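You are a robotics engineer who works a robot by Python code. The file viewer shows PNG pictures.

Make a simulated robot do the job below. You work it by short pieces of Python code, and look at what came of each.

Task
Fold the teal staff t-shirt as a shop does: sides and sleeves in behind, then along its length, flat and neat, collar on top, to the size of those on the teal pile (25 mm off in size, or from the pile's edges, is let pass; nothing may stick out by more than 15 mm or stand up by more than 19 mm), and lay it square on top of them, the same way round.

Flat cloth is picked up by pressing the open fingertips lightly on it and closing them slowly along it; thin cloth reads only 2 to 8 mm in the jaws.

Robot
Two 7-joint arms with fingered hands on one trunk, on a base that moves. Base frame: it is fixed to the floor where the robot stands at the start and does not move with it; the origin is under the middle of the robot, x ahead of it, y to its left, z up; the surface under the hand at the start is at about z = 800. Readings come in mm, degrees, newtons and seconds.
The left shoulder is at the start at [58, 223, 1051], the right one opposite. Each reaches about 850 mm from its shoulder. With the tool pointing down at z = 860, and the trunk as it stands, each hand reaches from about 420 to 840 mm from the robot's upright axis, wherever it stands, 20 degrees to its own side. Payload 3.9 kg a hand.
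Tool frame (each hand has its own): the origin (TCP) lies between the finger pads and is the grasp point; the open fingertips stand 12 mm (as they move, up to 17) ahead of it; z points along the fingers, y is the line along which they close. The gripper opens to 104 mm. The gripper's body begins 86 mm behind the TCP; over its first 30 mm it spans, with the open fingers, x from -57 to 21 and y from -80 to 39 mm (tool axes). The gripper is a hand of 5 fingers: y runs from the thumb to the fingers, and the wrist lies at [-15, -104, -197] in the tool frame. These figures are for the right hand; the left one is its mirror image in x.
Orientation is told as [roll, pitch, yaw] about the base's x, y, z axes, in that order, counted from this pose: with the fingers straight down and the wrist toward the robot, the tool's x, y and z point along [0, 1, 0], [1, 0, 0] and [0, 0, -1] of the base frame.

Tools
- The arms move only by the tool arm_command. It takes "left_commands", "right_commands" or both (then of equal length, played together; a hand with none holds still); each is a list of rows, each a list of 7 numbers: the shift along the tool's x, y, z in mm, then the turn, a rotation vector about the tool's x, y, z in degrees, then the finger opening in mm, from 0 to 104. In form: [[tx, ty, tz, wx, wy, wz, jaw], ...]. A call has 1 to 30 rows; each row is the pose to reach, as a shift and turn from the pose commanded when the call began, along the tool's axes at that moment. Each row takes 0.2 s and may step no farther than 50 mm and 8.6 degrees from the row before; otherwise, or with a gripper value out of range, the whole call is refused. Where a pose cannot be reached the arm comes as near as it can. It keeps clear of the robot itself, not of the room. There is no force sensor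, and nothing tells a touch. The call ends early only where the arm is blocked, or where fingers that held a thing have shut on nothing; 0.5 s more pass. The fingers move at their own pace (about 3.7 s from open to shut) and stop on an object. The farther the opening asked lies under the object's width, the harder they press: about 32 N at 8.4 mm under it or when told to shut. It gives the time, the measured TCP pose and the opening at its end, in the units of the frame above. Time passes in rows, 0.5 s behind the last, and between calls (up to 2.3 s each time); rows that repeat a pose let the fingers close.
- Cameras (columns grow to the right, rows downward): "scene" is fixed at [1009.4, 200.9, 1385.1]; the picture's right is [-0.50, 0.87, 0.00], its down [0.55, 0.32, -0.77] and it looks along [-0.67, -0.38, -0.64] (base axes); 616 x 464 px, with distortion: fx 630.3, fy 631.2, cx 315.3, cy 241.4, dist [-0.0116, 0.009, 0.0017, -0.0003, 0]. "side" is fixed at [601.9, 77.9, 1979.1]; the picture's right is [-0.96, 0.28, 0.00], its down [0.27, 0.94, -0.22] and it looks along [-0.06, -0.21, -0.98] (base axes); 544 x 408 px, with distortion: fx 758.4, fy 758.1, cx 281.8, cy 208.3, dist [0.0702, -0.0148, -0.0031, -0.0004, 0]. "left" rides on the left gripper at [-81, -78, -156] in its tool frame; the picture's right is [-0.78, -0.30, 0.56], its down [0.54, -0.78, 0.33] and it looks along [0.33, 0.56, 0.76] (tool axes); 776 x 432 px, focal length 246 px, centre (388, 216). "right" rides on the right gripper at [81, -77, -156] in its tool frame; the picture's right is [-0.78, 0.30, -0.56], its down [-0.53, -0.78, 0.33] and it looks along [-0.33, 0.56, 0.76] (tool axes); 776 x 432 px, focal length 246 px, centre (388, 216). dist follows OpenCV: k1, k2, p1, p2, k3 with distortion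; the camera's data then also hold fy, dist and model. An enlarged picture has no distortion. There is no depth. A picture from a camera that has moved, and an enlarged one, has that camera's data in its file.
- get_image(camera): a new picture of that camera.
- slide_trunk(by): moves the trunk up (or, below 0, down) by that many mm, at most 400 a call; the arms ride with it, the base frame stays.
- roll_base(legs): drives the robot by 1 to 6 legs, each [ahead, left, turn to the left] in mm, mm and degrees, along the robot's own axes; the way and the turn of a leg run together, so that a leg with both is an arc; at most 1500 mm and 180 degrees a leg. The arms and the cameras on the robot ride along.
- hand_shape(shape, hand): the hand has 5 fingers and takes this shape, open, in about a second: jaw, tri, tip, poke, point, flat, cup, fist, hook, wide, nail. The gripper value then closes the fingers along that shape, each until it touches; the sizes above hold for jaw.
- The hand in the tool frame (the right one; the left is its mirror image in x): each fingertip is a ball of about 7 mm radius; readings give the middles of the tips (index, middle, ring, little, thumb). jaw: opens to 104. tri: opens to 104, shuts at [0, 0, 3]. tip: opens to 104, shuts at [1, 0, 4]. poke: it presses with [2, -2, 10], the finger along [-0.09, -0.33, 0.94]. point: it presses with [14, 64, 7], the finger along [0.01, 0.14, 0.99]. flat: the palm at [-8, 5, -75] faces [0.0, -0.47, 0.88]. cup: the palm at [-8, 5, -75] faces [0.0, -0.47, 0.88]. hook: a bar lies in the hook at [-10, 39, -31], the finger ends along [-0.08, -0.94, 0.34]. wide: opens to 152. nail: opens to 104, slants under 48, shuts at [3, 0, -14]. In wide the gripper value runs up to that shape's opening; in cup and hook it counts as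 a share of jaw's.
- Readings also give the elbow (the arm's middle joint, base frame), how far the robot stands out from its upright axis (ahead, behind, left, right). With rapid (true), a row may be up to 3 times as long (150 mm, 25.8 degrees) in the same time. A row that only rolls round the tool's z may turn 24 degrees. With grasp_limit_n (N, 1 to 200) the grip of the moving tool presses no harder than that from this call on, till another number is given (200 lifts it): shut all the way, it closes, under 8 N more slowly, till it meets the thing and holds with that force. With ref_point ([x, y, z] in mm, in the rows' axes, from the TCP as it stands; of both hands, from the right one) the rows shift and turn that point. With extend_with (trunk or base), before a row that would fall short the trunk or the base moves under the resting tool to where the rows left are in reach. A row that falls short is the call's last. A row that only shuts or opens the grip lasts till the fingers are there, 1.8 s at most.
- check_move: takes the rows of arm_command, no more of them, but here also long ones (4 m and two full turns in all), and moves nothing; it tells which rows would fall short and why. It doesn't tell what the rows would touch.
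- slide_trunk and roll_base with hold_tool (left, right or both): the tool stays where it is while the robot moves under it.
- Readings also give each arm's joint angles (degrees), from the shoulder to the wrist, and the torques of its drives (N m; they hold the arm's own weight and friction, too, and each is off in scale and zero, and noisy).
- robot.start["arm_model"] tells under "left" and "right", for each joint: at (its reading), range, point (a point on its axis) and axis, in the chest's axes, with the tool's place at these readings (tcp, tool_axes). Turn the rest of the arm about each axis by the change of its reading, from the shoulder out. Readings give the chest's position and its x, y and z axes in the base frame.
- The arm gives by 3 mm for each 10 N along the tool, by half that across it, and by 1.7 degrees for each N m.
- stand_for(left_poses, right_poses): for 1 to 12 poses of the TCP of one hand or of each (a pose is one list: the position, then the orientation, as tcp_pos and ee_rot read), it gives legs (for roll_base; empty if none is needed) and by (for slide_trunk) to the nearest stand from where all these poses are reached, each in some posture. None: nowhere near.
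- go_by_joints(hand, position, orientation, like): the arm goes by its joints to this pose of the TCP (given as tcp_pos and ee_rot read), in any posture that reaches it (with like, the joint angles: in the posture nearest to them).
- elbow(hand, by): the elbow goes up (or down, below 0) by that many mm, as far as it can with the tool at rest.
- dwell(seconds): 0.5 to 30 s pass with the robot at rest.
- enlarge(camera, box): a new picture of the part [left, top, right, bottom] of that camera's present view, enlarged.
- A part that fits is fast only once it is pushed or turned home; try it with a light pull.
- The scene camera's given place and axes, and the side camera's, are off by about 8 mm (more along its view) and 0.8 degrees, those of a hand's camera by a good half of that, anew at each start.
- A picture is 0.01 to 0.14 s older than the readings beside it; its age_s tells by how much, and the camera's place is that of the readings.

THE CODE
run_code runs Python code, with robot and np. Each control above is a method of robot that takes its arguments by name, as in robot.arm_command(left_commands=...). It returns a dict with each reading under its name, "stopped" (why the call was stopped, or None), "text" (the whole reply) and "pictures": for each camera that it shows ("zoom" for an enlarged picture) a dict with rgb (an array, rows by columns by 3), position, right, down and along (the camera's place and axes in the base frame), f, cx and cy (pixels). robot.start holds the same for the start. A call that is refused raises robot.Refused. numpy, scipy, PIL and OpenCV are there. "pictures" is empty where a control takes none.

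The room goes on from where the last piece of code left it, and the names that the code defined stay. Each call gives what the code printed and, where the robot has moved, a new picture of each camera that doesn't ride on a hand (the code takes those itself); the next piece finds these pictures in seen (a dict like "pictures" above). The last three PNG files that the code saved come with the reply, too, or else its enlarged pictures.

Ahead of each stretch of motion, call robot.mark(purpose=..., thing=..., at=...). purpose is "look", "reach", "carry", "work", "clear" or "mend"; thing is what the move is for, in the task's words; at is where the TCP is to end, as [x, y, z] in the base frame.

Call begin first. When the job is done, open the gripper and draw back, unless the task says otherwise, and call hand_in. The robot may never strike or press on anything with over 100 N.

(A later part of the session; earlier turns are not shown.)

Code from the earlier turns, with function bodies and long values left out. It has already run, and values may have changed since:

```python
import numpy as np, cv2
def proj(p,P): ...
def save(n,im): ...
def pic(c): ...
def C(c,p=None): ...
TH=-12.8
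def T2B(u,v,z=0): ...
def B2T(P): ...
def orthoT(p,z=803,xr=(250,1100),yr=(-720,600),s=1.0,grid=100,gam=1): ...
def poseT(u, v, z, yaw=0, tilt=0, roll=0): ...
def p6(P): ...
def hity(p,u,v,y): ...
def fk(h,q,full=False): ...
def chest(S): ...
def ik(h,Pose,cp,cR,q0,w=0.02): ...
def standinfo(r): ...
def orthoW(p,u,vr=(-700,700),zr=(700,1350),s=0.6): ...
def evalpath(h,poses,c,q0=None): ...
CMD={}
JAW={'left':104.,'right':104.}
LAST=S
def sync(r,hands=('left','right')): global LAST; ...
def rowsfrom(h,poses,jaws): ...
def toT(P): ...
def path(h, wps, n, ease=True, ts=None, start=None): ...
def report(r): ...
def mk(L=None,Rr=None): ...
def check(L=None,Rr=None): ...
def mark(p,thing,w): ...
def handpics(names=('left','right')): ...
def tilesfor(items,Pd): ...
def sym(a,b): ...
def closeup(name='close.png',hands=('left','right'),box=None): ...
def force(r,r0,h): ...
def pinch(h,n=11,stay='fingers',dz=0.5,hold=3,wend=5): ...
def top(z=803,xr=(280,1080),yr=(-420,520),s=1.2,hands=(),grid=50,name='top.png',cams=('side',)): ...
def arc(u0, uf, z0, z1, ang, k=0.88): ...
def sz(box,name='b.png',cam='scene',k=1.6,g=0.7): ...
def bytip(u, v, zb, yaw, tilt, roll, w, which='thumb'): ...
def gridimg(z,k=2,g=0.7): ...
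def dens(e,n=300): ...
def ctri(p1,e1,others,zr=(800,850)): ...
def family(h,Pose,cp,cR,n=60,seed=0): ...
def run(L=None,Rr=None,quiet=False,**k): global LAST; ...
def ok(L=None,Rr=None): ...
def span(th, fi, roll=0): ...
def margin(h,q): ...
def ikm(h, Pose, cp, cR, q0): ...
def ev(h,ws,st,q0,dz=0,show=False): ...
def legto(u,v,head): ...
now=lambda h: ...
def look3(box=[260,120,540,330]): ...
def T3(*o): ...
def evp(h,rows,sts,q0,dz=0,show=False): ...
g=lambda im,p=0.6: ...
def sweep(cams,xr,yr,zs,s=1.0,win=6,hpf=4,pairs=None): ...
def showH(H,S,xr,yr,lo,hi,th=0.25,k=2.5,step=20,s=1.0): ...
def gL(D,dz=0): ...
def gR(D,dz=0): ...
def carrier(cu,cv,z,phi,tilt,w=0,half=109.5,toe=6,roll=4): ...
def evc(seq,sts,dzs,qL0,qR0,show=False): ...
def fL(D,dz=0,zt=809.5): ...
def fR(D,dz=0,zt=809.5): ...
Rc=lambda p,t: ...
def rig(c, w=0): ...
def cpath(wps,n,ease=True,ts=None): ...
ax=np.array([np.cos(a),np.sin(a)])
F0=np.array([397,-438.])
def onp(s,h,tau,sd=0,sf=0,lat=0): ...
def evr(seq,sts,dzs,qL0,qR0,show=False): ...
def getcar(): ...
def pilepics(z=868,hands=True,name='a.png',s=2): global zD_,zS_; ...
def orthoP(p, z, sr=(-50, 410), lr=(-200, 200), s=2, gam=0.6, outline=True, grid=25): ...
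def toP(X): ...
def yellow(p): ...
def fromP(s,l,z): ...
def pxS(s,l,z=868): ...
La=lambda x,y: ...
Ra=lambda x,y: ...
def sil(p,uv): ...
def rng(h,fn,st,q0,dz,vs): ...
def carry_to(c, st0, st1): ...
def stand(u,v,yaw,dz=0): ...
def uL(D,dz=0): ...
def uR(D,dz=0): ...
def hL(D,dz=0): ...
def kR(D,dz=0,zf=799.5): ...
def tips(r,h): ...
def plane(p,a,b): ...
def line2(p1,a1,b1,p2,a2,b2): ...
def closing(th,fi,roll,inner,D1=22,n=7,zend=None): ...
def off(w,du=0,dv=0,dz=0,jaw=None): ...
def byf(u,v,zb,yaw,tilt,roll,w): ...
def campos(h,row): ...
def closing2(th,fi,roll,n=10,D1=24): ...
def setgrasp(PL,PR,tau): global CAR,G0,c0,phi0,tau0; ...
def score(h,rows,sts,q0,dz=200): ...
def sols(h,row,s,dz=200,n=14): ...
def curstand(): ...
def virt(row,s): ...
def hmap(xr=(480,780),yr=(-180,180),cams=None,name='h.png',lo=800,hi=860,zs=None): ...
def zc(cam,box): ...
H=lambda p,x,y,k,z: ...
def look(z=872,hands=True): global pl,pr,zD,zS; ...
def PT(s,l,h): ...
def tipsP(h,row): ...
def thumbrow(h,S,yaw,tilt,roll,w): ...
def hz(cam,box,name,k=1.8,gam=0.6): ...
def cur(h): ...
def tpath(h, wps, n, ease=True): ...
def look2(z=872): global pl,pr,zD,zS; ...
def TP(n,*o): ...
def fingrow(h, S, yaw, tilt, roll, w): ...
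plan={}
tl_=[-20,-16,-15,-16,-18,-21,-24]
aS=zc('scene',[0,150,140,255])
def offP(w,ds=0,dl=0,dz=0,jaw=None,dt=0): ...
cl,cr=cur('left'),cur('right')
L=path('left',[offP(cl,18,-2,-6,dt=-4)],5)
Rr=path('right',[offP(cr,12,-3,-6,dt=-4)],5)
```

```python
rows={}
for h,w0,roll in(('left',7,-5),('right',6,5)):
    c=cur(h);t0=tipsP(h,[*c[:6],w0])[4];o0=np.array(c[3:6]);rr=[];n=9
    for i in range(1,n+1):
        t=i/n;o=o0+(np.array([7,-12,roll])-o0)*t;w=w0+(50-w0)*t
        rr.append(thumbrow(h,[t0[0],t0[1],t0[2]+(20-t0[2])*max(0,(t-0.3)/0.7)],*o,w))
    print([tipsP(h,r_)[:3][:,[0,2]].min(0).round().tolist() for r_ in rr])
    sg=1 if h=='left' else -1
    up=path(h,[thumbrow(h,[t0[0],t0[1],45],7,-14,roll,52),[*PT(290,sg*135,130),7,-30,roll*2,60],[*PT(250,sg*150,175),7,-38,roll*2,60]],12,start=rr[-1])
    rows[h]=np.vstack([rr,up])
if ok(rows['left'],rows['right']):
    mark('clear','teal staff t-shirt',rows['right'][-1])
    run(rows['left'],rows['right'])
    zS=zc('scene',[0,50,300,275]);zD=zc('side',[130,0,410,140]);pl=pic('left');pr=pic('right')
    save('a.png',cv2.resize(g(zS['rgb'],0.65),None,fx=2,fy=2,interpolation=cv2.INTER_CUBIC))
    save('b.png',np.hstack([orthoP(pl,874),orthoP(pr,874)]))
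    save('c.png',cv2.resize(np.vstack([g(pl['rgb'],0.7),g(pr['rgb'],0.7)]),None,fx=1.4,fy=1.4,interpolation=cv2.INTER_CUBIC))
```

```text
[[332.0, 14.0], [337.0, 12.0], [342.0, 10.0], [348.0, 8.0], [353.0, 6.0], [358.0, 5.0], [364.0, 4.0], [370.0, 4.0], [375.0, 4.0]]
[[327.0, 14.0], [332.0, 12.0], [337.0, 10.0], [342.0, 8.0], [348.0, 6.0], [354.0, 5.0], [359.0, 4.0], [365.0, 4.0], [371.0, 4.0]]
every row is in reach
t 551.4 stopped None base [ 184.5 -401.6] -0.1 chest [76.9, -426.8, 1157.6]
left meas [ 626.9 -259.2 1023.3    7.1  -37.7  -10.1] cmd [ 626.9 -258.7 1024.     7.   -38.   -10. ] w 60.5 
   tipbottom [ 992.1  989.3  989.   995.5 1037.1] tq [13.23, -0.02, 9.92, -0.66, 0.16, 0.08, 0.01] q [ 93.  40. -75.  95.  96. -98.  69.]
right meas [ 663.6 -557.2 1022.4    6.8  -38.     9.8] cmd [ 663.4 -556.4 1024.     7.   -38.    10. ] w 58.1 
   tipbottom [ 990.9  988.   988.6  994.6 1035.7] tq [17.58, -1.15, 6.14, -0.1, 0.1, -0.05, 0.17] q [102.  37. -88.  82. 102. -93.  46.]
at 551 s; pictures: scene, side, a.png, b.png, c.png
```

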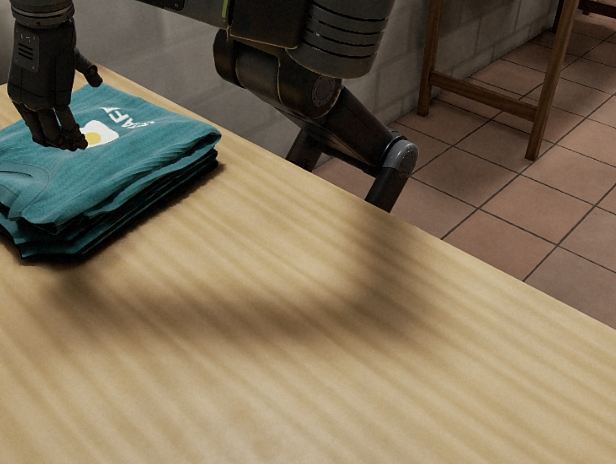

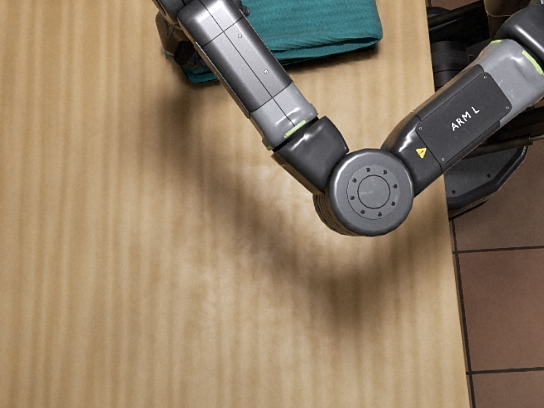

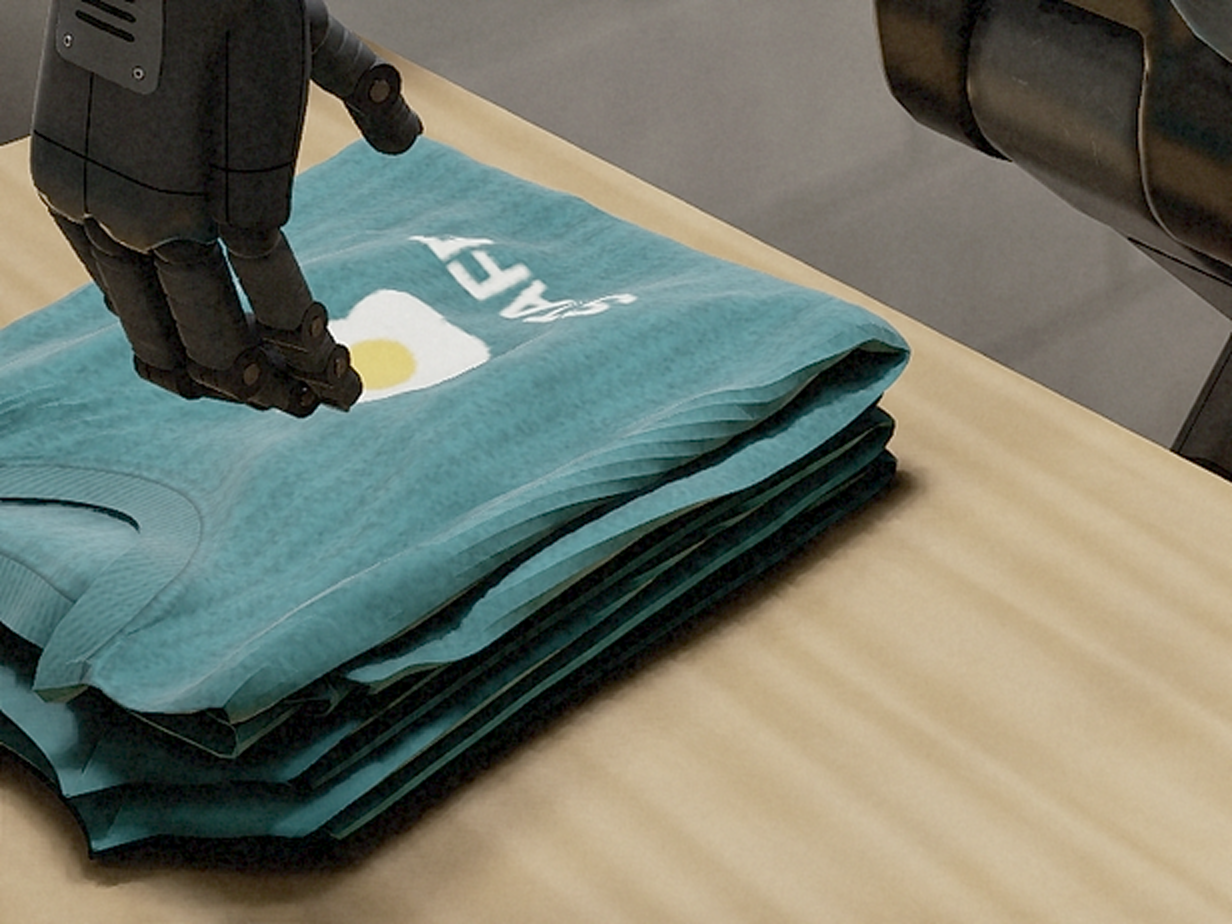

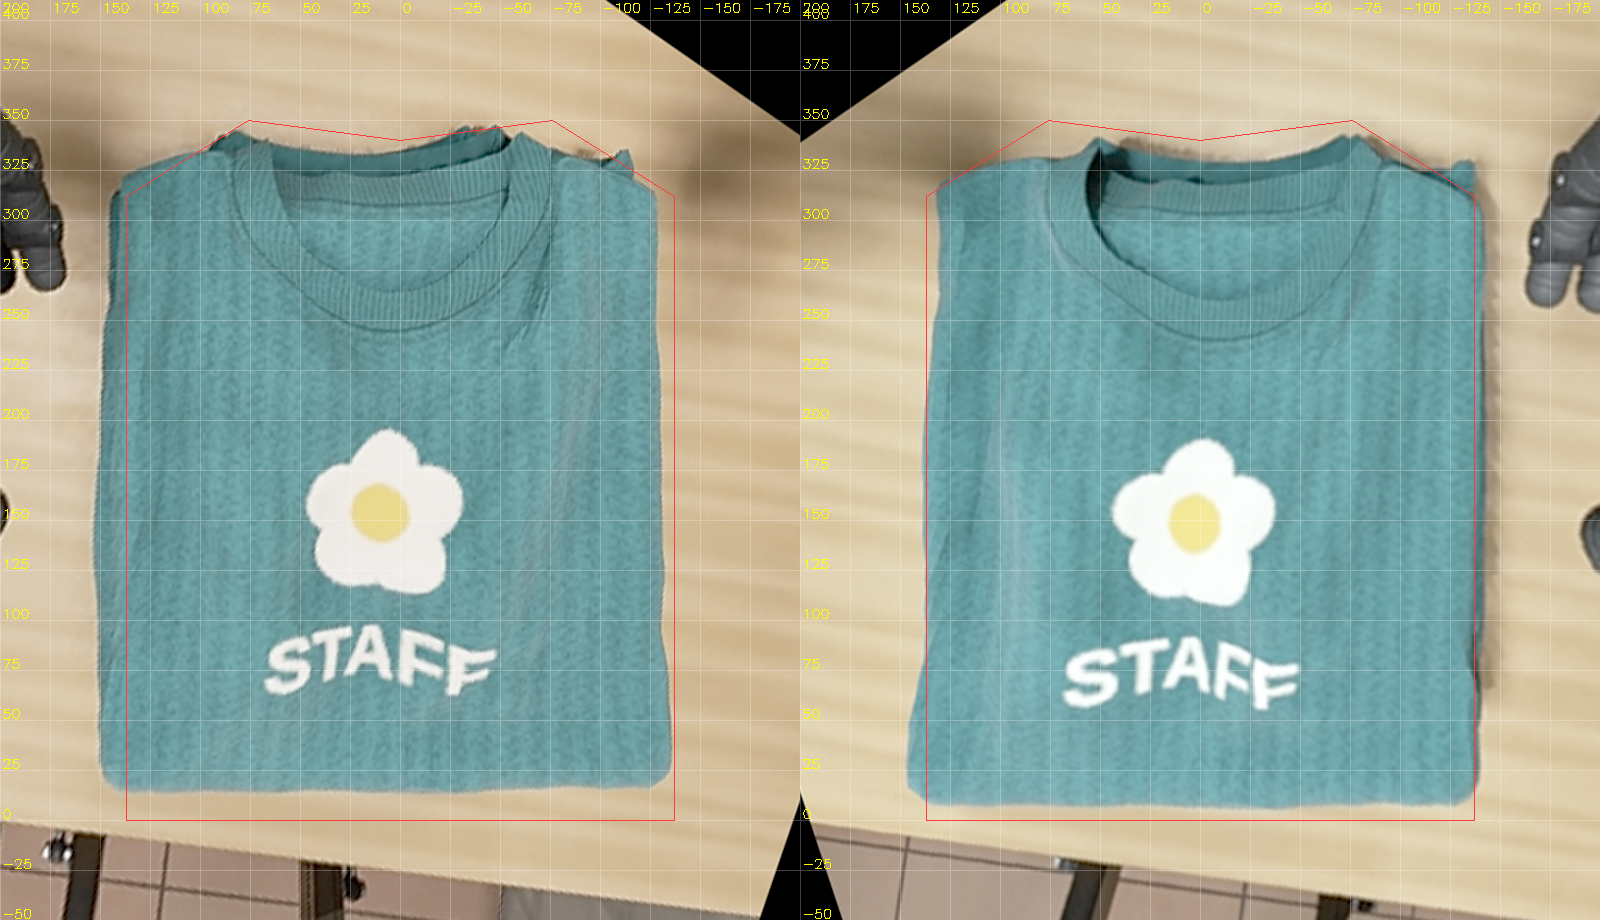

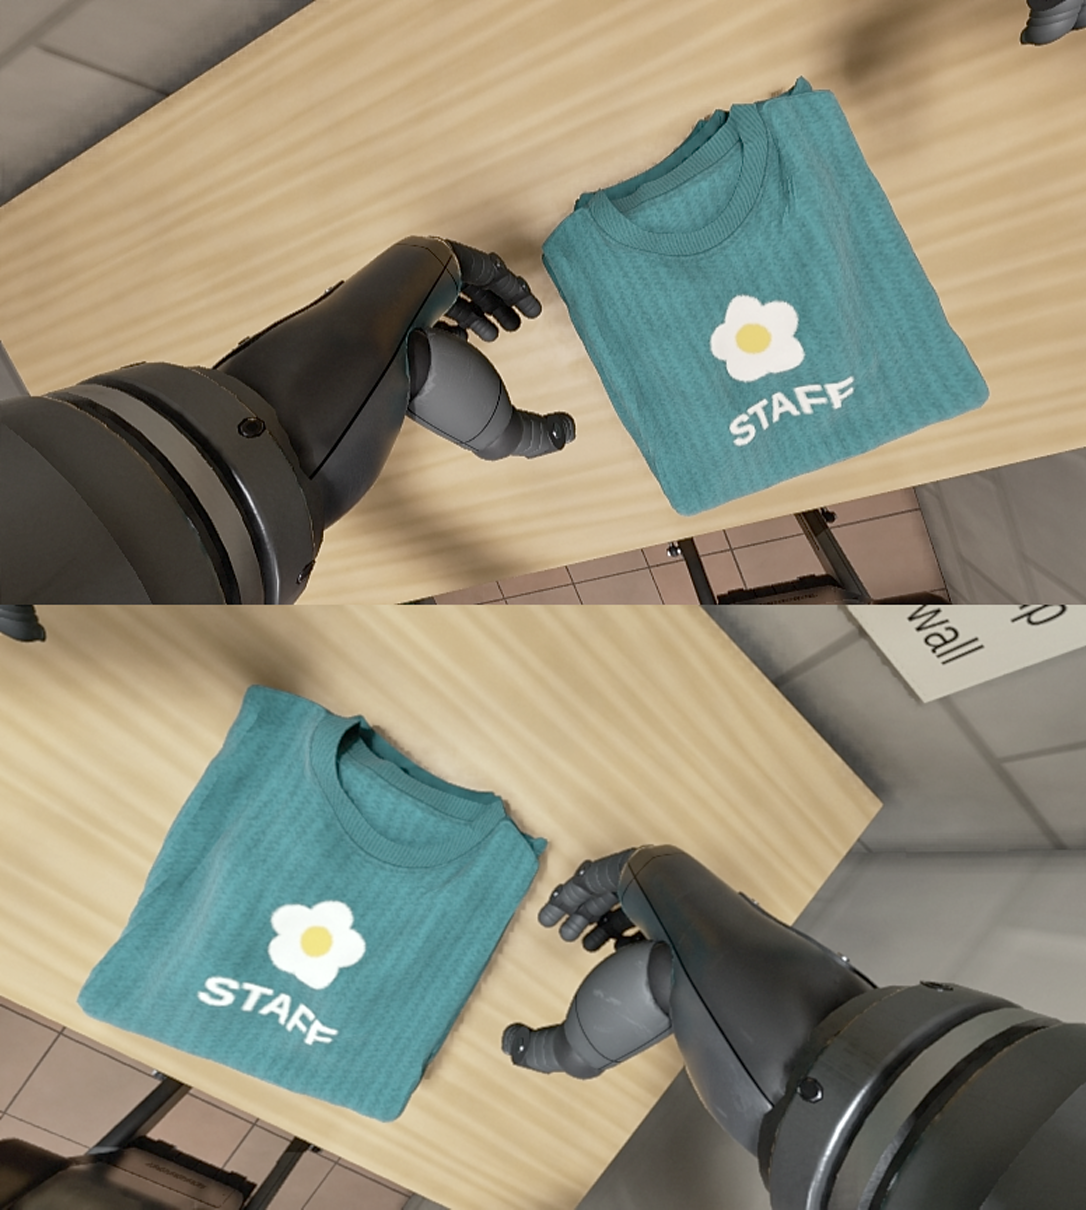

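```python
aL=hz('left',[370,40,730,390],'b.png',k=1.9);aR=hz('right',[40,40,410,390],'c.png',k=1.9)
aL2=C('left',robot.enlarge(camera='left',box=[370,40,730,390])['pictures']['zoom'])
print(aL['rgb'].shape)
Hh,Sx=hmap((370,770),(-600,-240),[aL,aR,zS],'a.png',849,900)
```

```text
(432, 776, 3)
at 551 s; pictures: b.png, c.png, a.png
```

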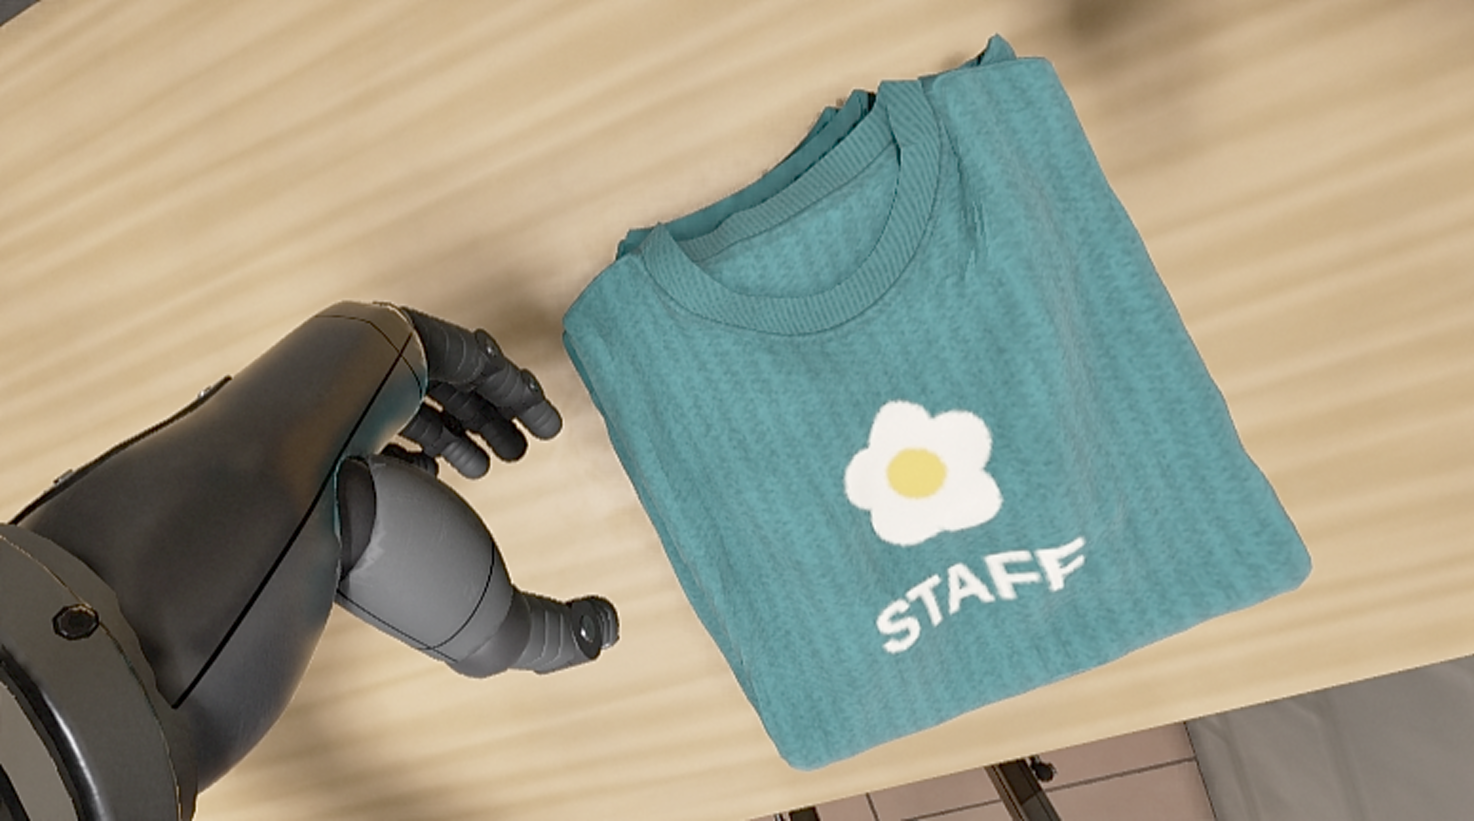

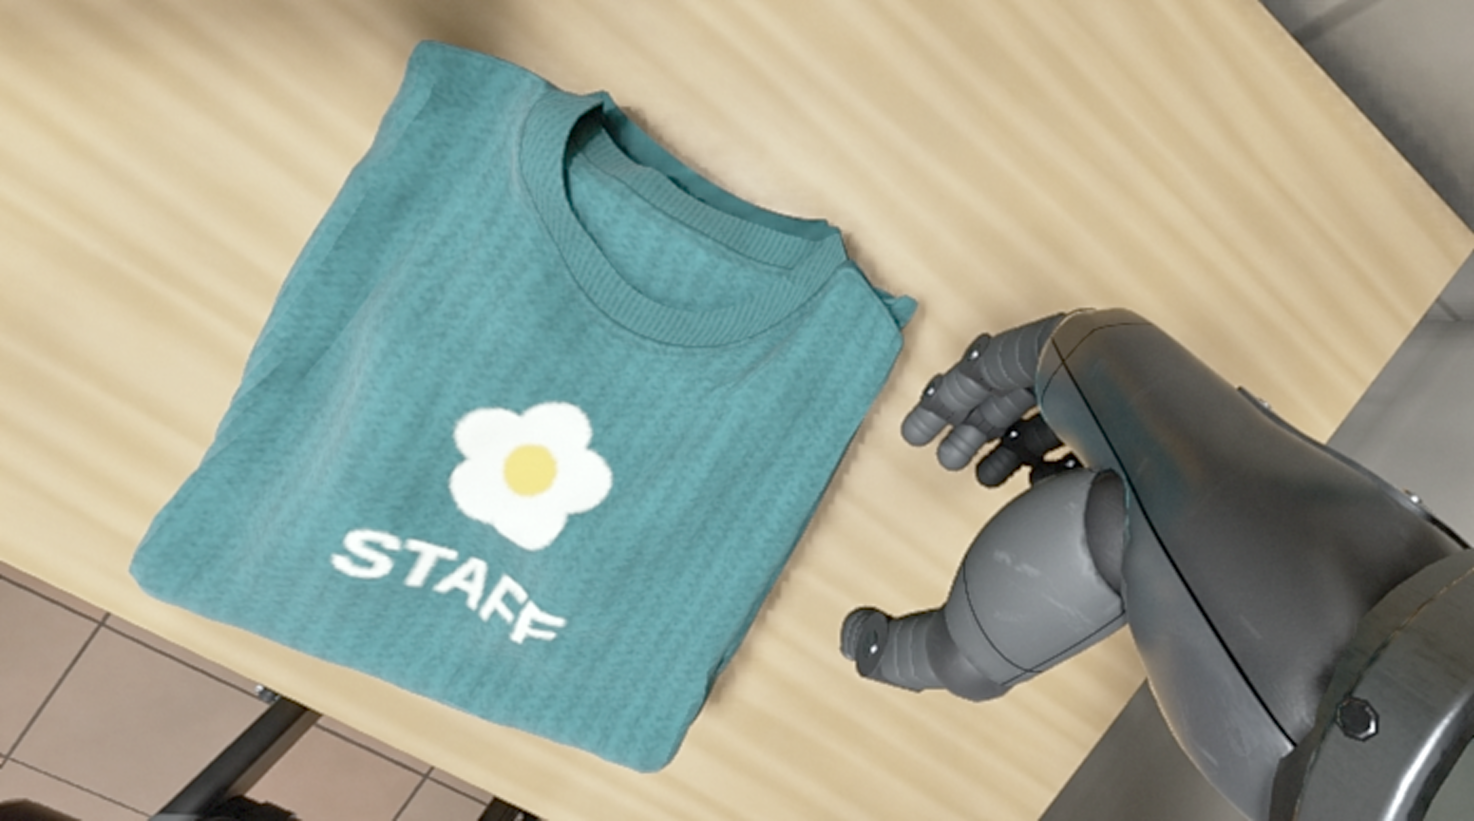

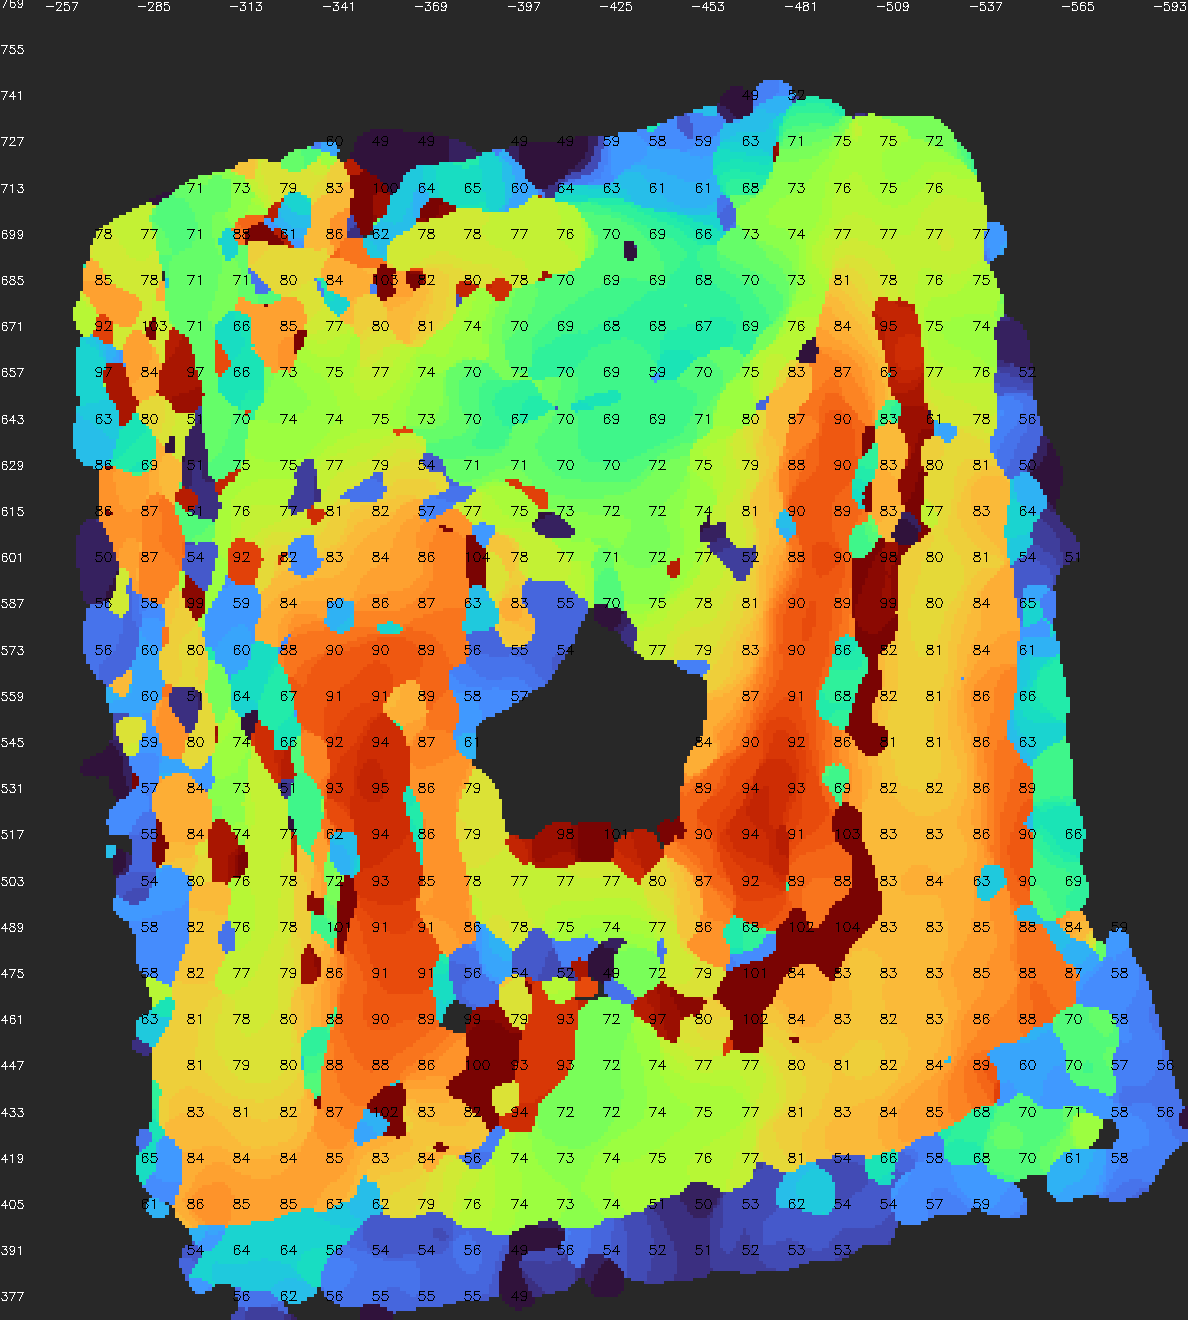

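```python
def warpP(p,Z,S_,L_):
    U=F0[0]+S_*ax[0]-L_*ax[1];V=F0[1]+S_*ax[1]+L_*ax[0];c,sn=np.cos(np.radians(TH)),np.sin(np.radians(TH))
    uv=np.nan_to_num(proj(p,np.stack([c*U-sn*V,sn*U+c*V,Z+0*U],-1)),nan=-1000).astype(np.float32)
    return cv2.remap(p['rgb'],uv[...,0],uv[...,1],cv2.INTER_CUBIC).astype(np.float32)
def feat(im,hpf=4,wood=False):
    teal=(im[...,1]>im[...,0]*1.25+3)&(im[...,1]>12);white=(im[...,1]>150)&(im[...,2]>0.93*im[...,0])
    m=(teal|white).astype(np.float32) if not wood else (im[...,0]>im[...,2]*1.15).astype(np.float32)
    G=cv2.GaussianBlur(np.log(im[...,1]+im[...,2]+8),(0,0),0.9)
    G=(G-cv2.GaussianBlur(G*m,(0,0),hpf)/(cv2.GaussianBlur(m,(0,0),hpf)+1e-3))*cv2.erode(m,np.ones((3,3)))
    return G/np.sqrt(cv2.GaussianBlur(G*G,(0,0),3)+1e-5),m
def sgm(Cst,P1=0.04,P2=1.0):
    # Cst: (nz,H,W) cost
    tot=np.zeros_like(Cst);nz=Cst.shape[0];d=np.abs(np.arange(nz)[:,None]-np.arange(nz)[None]);Pn=np.minimum(P1*d**1.3,P2).astype(np.float32)
    for axn in(1,2):
        for rev in(0,1):
            A=np.moveaxis(Cst,axn,0);A=A[::-1] if rev else A;Lr=np.empty_like(A);Lr[0]=A[0]
            for i in range(1,len(A)):
                pv=Lr[i-1]-Lr[i-1].min(0);Lr[i]=A[i]+(pv[None]+Pn[:,:,None]).min(1)
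            tot+=np.moveaxis(Lr[::-1] if rev else Lr,0,axn)
    return tot
SR,LR=(-20,370),(-170,170)
S_,L_=np.meshgrid(np.arange(SR[1],SR[0],-1.),np.arange(LR[1],LR[0],-1.),indexing='ij')
def hmapP(cams,name='a.png',zs=np.arange(845,905,1.),pairs=None,win=3,show=True):
    sc=[]
    for z in zs:
        F=[feat(warpP(q,z,S_,L_)) for q in cams];tot=0;n=0
        for i,j in (pairs or [(i,j) for i in range(len(cams)) for j in range(i)]):
            tot=tot+cv2.GaussianBlur(F[i][0]*F[j][0],(0,0),win);n=n+cv2.GaussianBlur(F[i][1]*F[j][1],(0,0),win)
        sc.append((tot/np.sqrt(np.maximum(n,1)))[::2,::2])
    sc=np.array(sc,np.float32);T=sgm(-sc,0.25,4.);k=T.argmin(0);Hh=zs[k]-849;Q=cv2.GaussianBlur(np.take_along_axis(sc,k[None],0)[0],(0,0),2)
    if show:
        im=cv2.applyColorMap(np.clip((Hh-5)/45*255,0,255).astype(np.uint8),cv2.COLORMAP_TURBO)[...,::-1].copy();im[Q<0.1]=40;K=6
        im=cv2.resize(im,None,fx=K,fy=K,interpolation=cv2.INTER_NEAREST)
        for s in range(0,360,14):
            i=(SR[1]-s)//2;cv2.putText(im,str(s),(0,i*K+4),0,0.45,(255,255,255),1)
            for l in range(-140,141,14):
                j=(LR[1]-l)//2
                if Q[i,j]>=0.1:cv2.putText(im,str(int(Hh[i,j])),(j*K-8,i*K+4),0,0.48,(0,0,0),1)
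        for l in range(-140,141,28):cv2.putText(im,str(l),((LR[1]-l)//2*K-12,12),0,0.45,(255,255,255),1)
        save(name,im)
    ins=(np.abs(L_[::2,::2]-3)<128)&(S_[::2,::2]>18)&(S_[::2,::2]<312)&(Q>0.1)
    print('h percentiles 5,25,50,75,95,99,max',np.percentile(Hh[ins],[5,25,50,75,95,99,100]))
    return Hh,Q
H1,Q1=hmapP([aL,aR],'a.png');H2,Q2=hmapP([aL,aR,zS],'b.png')
# table height check with the same hand cameras
St,Lt=np.meshgrid(np.arange(480,380,-1.),np.arange(100,-100,-1.),indexing='ij')
print([(z,round(float((feat(warpP(pl,z,St,Lt),wood=True)[0]*feat(warpP(pr,z,St,Lt),wood=True)[0]).mean()),2)) for z in range(788,816,2)])
```

```text
h percentiles 5,25,50,75,95,99,max [19. 26. 31. 36. 41. 44. 46.]
h percentiles 5,25,50,75,95,99,max [20. 26. 32. 36. 42. 45. 51.]
[(788, 0.32), (790, 0.34), (792, 0.36), (794, 0.38), (796, 0.4), (798, 0.42), (800, 0.44), (802, 0.45), (804, 0.47), (806, 0.49), (808, 0.5), (810, 0.52), (812, 0.53), (814, 0.54)]
at 551 s; pictures: a.png, b.png
```

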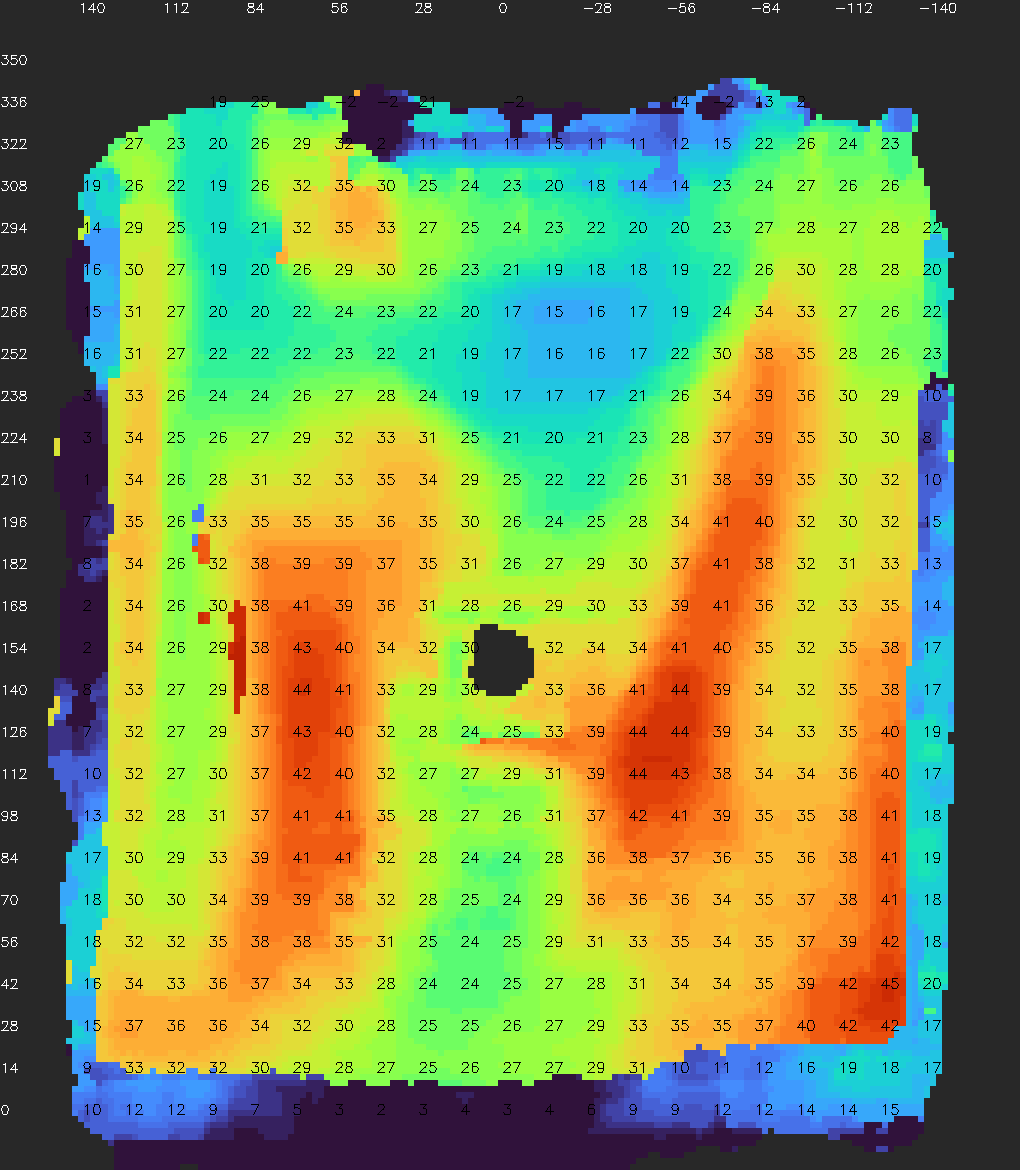

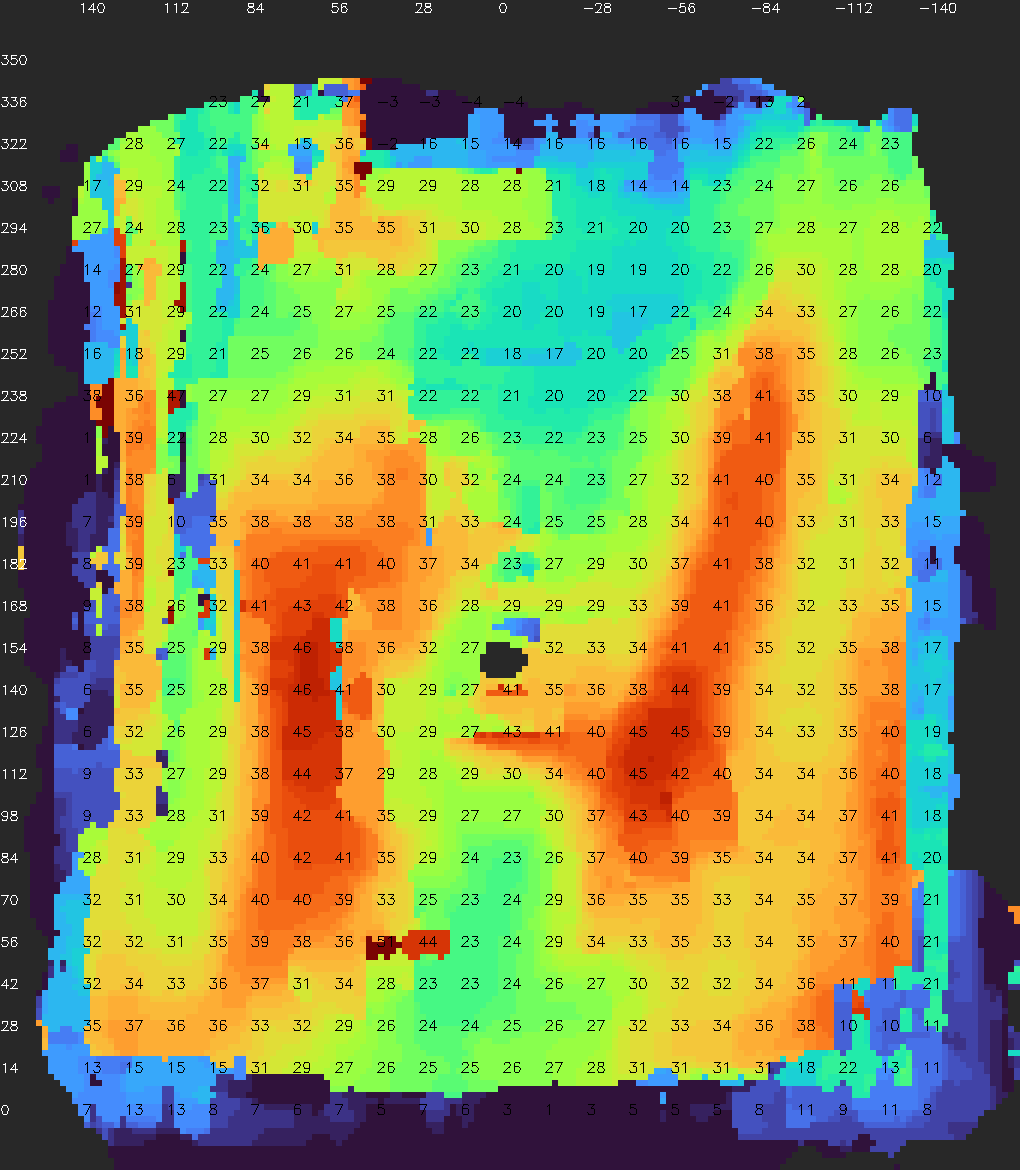

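```python
def palmrow(h,s,l,hh,psi,pitch=0,roll=0,jaw=104):
    # palm point at (s,l,hh); pitch<0 lowers the fingertips
    yaw=7+psi;tilt=28+pitch;R=poseT(0,0,0,yaw,tilt,roll)[1];o=np.array([8 if h=='left' else -8,5,-75.])
    return [*(PT(s,l,hh)-B2T(R@o)),yaw,tilt,roll,jaw]
def ptool(h,row,x):
    P,R=poseT(*row[:6]);x=np.array(x,float)*[-1 if h=='left' else 1,1,1];return toP(B2T(P+R@x))
qL=np.array(LAST['left_joint angles']);qR=np.array(LAST['right_joint angles'])
for u in (-20,30,80):
  for dz in (100,):
    for h,sg,q in(('left',1,qL),('right',-1,qR)):
        tg=[palmrow(h,100,sg*85,70,-sg*15,-4),palmrow(h,100,sg*85,18,-sg*15,-2),palmrow(h,45,sg*120,18,-sg*10,-2)]
        rr=list(path(h,[tg[0]],6))+tg[1:]
        sts=[(184+(u-184)*min(1,(i+1)/5),-401,0) for i in range(len(rr))]
        print(u,dz,h,evp(h,rr,sts,q,dz,show=(u==30)))
r_=palmrow('left',100,85,18,-15,-2);print(ptool('left',r_,[81,-77,-156]),ptool('left',r_,[-15,-104,-197]),ptool('left',r_,[-10,108,-15]))
```

```text
-20 100 left 0/J6:24 0/J6:31 0/J4:36 0/J4:33 0/J4:35 0/J4:33 0/J4:39 0/J4:27
-20 100 right 0/J6:28 0/J6:39 0/J4:43 0/J4:38 0/J4:38 0/J4:35 0/J4:41 0/J4:29
    [ 613. -270. 1003.    5.  -31.   -9.] [ 97.  41. -81. 100.  91. -91.  69.] elbow [ 448.   21. 1169.] wrist [ 624. -231. 1168.]
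    [ 592. -287.  972.    3.  -20.   -7.] [ 95.  40. -84. 107.  78. -84.  72.] elbow [ 419.   19. 1158.] wrist [ 574. -254. 1138.]
    [ 569. -306.  936.   -0.   -7.   -5.] [ 91.  39. -88. 114.  59. -79.  79.] elbow [ 392.   14. 1139.] wrist [ 517. -277. 1095.]
    [ 545. -325.  900.   -4.    6.   -3.] [ 86.  37. -93. 119.  37. -77.  86.] elbow [ 365.    4. 1110.] wrist [ 461. -297. 1045.]
    [ 524. -342.  870.   -6.   17.   -1.] [ 80.  34. -98. 119.  17. -77.  92.] elbow [ 335.   -9. 1078.] wrist [ 415. -311.  996.]
    [ 510. -353.  848.   -8.   24.    0.] [  75.   33. -102.  120.    1.  -80.   97.] elbow [ 331.  -18. 1051.] wrist [ 386. -320.  960.]
    [ 513. -353.  797.   -8.   26.    0.] [  69.   31. -106.  114.   -9.  -77.  101.] elbow [ 323.  -25. 1023.] wrist [ 385. -320.  904.]
    [ 455. -323.  797.   -3.   26.    0.] [  65.   35. -108.  124.  -14.  -89.  104.] elbow [ 303.   -7. 1008.] wrist [ 325. -301.  904.]
30 100 left 0/J6:24 0/J6:31 0/J4:30 0/J4:25 0/J4:25 0/J4:24 0/J4:30 0/J4:20
    [ 647. -549. 1003.    9.  -31.    9.] [102.  38. -88.  88.  96. -87.  47.] elbow [ 455. -811. 1187.] wrist [ 667. -584. 1168.]
    [ 623. -538.  972.   11.  -20.    7.] [ 99.  41. -89.  98.  85. -77.  49.] elbow [ 416. -824. 1173.] wrist [ 613. -574. 1137.]
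    [ 596. -525.  936.   14.   -7.    5.] [ 94.  44. -91. 108.  68. -66.  56.] elbow [ 374. -838. 1150.] wrist [ 552. -565. 1095.]
    [ 568. -512.  900.   18.    6.    3.] [ 86.  46. -92. 115.  45. -59.  64.] elbow [ 332. -847. 1116.] wrist [ 493. -559. 1045.]
    [ 544. -501.  870.   20.   17.    1.] [ 76.  47. -92. 117.  22. -53.  72.] elbow [ 289. -849. 1076.] wrist [ 445. -556.  996.]
    [ 528. -493.  848.   22.   24.    0.] [ 67.  48. -91. 119.   2. -52.  79.] elbow [ 271. -853. 1044.] wrist [ 415. -555.  959.]
    [ 530. -492.  797.   22.   26.    0.] [ 59.  46. -91. 113. -10. -48.  84.] elbow [ 261. -844. 1012.] wrist [ 414. -555.  904.]
    [ 481. -536.  797.   17.   26.    0.] [ 53.  54. -91. 123. -17. -55.  89.] elbow [ 220. -877. 1016.] wrist [ 360. -588.  904.]
30 100 right 0/J6:28 0/J6:38 0/J4:36 0/J4:29 0/J4:27 0/J4:25 0/J4:31 0/J4:21
80 100 left 0/J6:24 0/J6:30 0/J4:23 0/J4:17 0/J4:16 0/J4:16 0/J4:23 0/J4:14
80 100 right 0/J6:28 0/J6:38 0/J4:29 0/J4:21 0/J4:18 0/J4:16 0/J4:22 0/J4:14
[-28.5  27.3  54.9] [-44.5 131.   79.9] [215.3  56.2   9.2]
at 551 s; pictures: none, as the robot has not moved
```

```python
hovL=palmrow('left',95,88,75,-15,-4);hovR=palmrow('right',50,-118,75,12,-4)
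mark('work','teal staff t-shirt: pat it flat',hovL)
r=robot.roll_base(legs=[legto(30,-395,0)]);sync(r)
r=robot.hand_shape(shape='flat',hand='left');r=robot.hand_shape(shape='flat',hand='right');sync(r);JAW['left']=JAW['right']=104;report(r)
print(r['text'][:1500])
for h in('left','right'):
    P,R=CMD[h];T=tips(r,h) if False else None
print([k for k in r if 'tip' in k])
```

```text
t 555.2 stopped None base [  29.8 -395.4] -0.2 chest [-70.7, -386.8, 1157.6]
left meas [ 473.9 -253.  1023.4    7.1  -38.1  -10. ] cmd [ 473.9 -253.  1023.4    7.1  -38.1  -10. ] w 0.0 
   tipbottom [ 976.7  963.3  970.4  990.4 1023. ] tq [13.11, 0.62, 9.84, -0.61, 0.08, 0.23, 0.05] q [ 93.  40. -75.  95.  96. -98.  69.]
right meas [ 510.9 -550.5 1022.5    6.8  -38.1    9.8] cmd [ 510.9 -550.5 1022.5    6.8  -38.1    9.8] w 95.9 
   tipbottom [ 975.7  962.7  968.7  988.6 1024.9] tq [17.59, -1.36, 6.32, 0.25, 0.01, 0.17, 0.2] q [102.  37. -88.  82. 102. -93.  46.]
time: 555.2
left_tcp_pos: [406.1, -351.7, 1023.4]
left_ee_rot: [-10.0, 38.1, -5.7]
left_gripper_width: 0.0
left_shape: flat
left_fingertips: [[-11.7, 96.3, -23.4], [10.9, 106.4, -18.1], [33.1, 97.1, -23.8], [55.3, 74.8, -35.7], [-40.3, 56.7, -46.6]]
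left_joint angles: [93.2, 40.2, -75.2, 94.9, 95.7, -98.1, 68.9]
left_joint torques: [13.11, 0.62, 9.84, -0.61, 0.08, 0.23, 0.05]
left_elbow: [315.0, -44.0, 1162.0]
right_tcp_pos: [376.2, -650.0, 1022.5]
right_ee_rot: [9.8, 38.1, -6.0]
right_gripper_width: 95.9
right_shape: flat
right_fingertips: [[10.1, 92.3, -20.4], [-11.1, 100.1, -13.5], [-31.6, 91.4, -17.8], [-54.2, 72.7, -32.5], [46.0, 52.7, -46.1]]
right_joint angles: [101.5, 36.6, -88.4, 81.7, 102.3, -93.1, 45.5]
right_joint torques: [17.59, -1.36, 6.32, 0.25, 0.01, 0.17, 0.2]
right_elbow: [142.0, -847.0, 1197.0]
trunk travel left (down, up): [-272.0, 119.0]
robot x, y, heading: [-58.5, -392.2, -13.0]
stands out: [580.0, 380.0, 490.0, 470.0]
chest position: [-70.7, -386.8, 1157.6]
chest axes: [[0.9739, -0.2204, -0.0543], [0.2207, 0.9753, 0.0], [0.053, -0.012, 0.9985]]
['left_fingertips', 'right_fingertips']
at 555 s; pictures: scene, side
```

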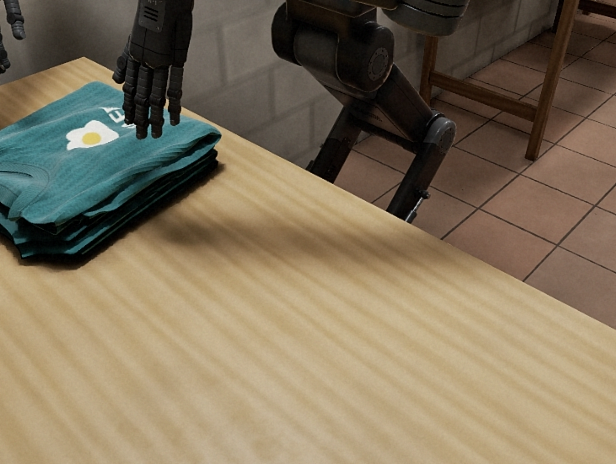

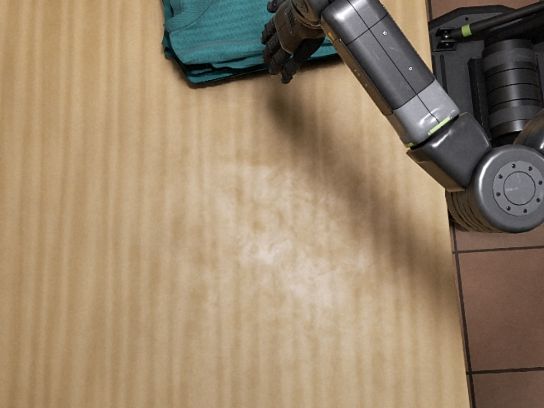

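```python
hovL=palmrow('left',95,88,72,-15,1);hovR=palmrow('right',50,-118,72,12,1)
L=path('left',[hovL],14);Rr=path('right',[hovR],14)
FT={'left':np.array([[-11.7,96.3,-23.4],[10.9,106.4,-18.1],[33.1,97.1,-23.8],[55.3,74.8,-35.7],[-40.3,56.7,-46.6]])*[-1,1,1]};FT['right']=FT['left']
def flat_tips(h,row): return np.array([ptool(h,row,x) for x in FT[h]])-[0,0,7]
print([flat_tips('left',r_)[:,2].min().round() for r_ in L]);print([flat_tips('right',r_)[:,2].min().round() for r_ in Rr])
print(flat_tips('left',L[-1]).round(),flat_tips('right',Rr[-1]).round())
if ok(L,Rr):
    r=run(L,Rr);print(r['left_fingertips'],r['right_fingertips'],r['left_gripper_width'],r['right_gripper_width'])
    zS=zc('scene',[0,20,340,275]);save('a.png',cv2.resize(g(zS['rgb'],0.6),None,fx=2,fy=2,interpolation=cv2.INTER_CUBIC))
    pl=pic('left');pr=pic('right');save('c.png',cv2.resize(np.vstack([g(pl['rgb'],0.7),g(pr['rgb'],0.7)]),None,fx=1.4,fy=1.4,interpolation=cv2.INTER_CUBIC))
```

```text
[np.float64(112.0), np.float64(109.0), np.float64(105.0), np.float64(102.0), np.float64(98.0), np.float64(94.0), np.float64(91.0), np.float64(87.0), np.float64(83.0), np.float64(79.0), np.float64(75.0), np.float64(71.0), np.float64(67.0), np.float64(64.0)]
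[np.float64(111.0), np.float64(108.0), np.float64(105.0), np.float64(101.0), np.float64(98.0), np.float64(94.0), np.float64(90.0), np.float64(87.0), np.float64(83.0), np.float64(79.0), np.float64(75.0), np.float64(71.0), np.float64(67.0), np.float64(64.0)]
[[191.  42.  64.]
 [208.  61.  64.]
 [203.  85.  65.]
 [185. 113.  64.]
 [140.  26.  65.]] [[ 148.  -77.   64.]
 [ 164.  -97.   64.]
 [ 158. -121.   65.]
 [ 138. -148.   64.]
 [  98.  -58.   65.]]
every row is in reach
t 559.3 stopped None base [  29.8 -395.4] -0.2 chest [-72.2, -387.2, 1158.2]
left meas [ 511.3 -350.7  853.    -7.9   29.    -0.1] cmd [ 511.1 -351.5  853.    -8.    29.     0. ] w 0.0 
   tipbottom [913.2 914.2 914.6 913.4 914.3] tq [10.83, -0.07, 9.39, 1.57, -0.69, -0.34, 0.04] q [  70.   32. -102.  119.   -6.  -80.   98.]
right meas [ 488.3 -531.4  853.    18.9   28.9    0. ] cmd [ 488.6 -531.   853.    19.    29.     0. ] w 95.9 
   tipbottom [914.  914.3 914.3 915.8 913.2] tq [11.72, 2.01, 5.78, 4.1, -0.85, -0.11, 0.18] q [ 63.  58. -95. 127. -12. -53.  89.]
[[-11.7, 96.3, -23.4], [10.8, 105.3, -19.6], [32.2, 98.3, -24.0], [55.3, 74.8, -35.7], [-40.3, 56.7, -46.6]] [[12.0, 95.7, -24.9], [-10.5, 106.1, -19.5], [-33.1, 98.6, -23.6], [-54.9, 76.0, -37.8], [40.5, 55.5, -46.1]] 0.0 95.9
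at 559 s; pictures: scene, side, a.png, c.png
```

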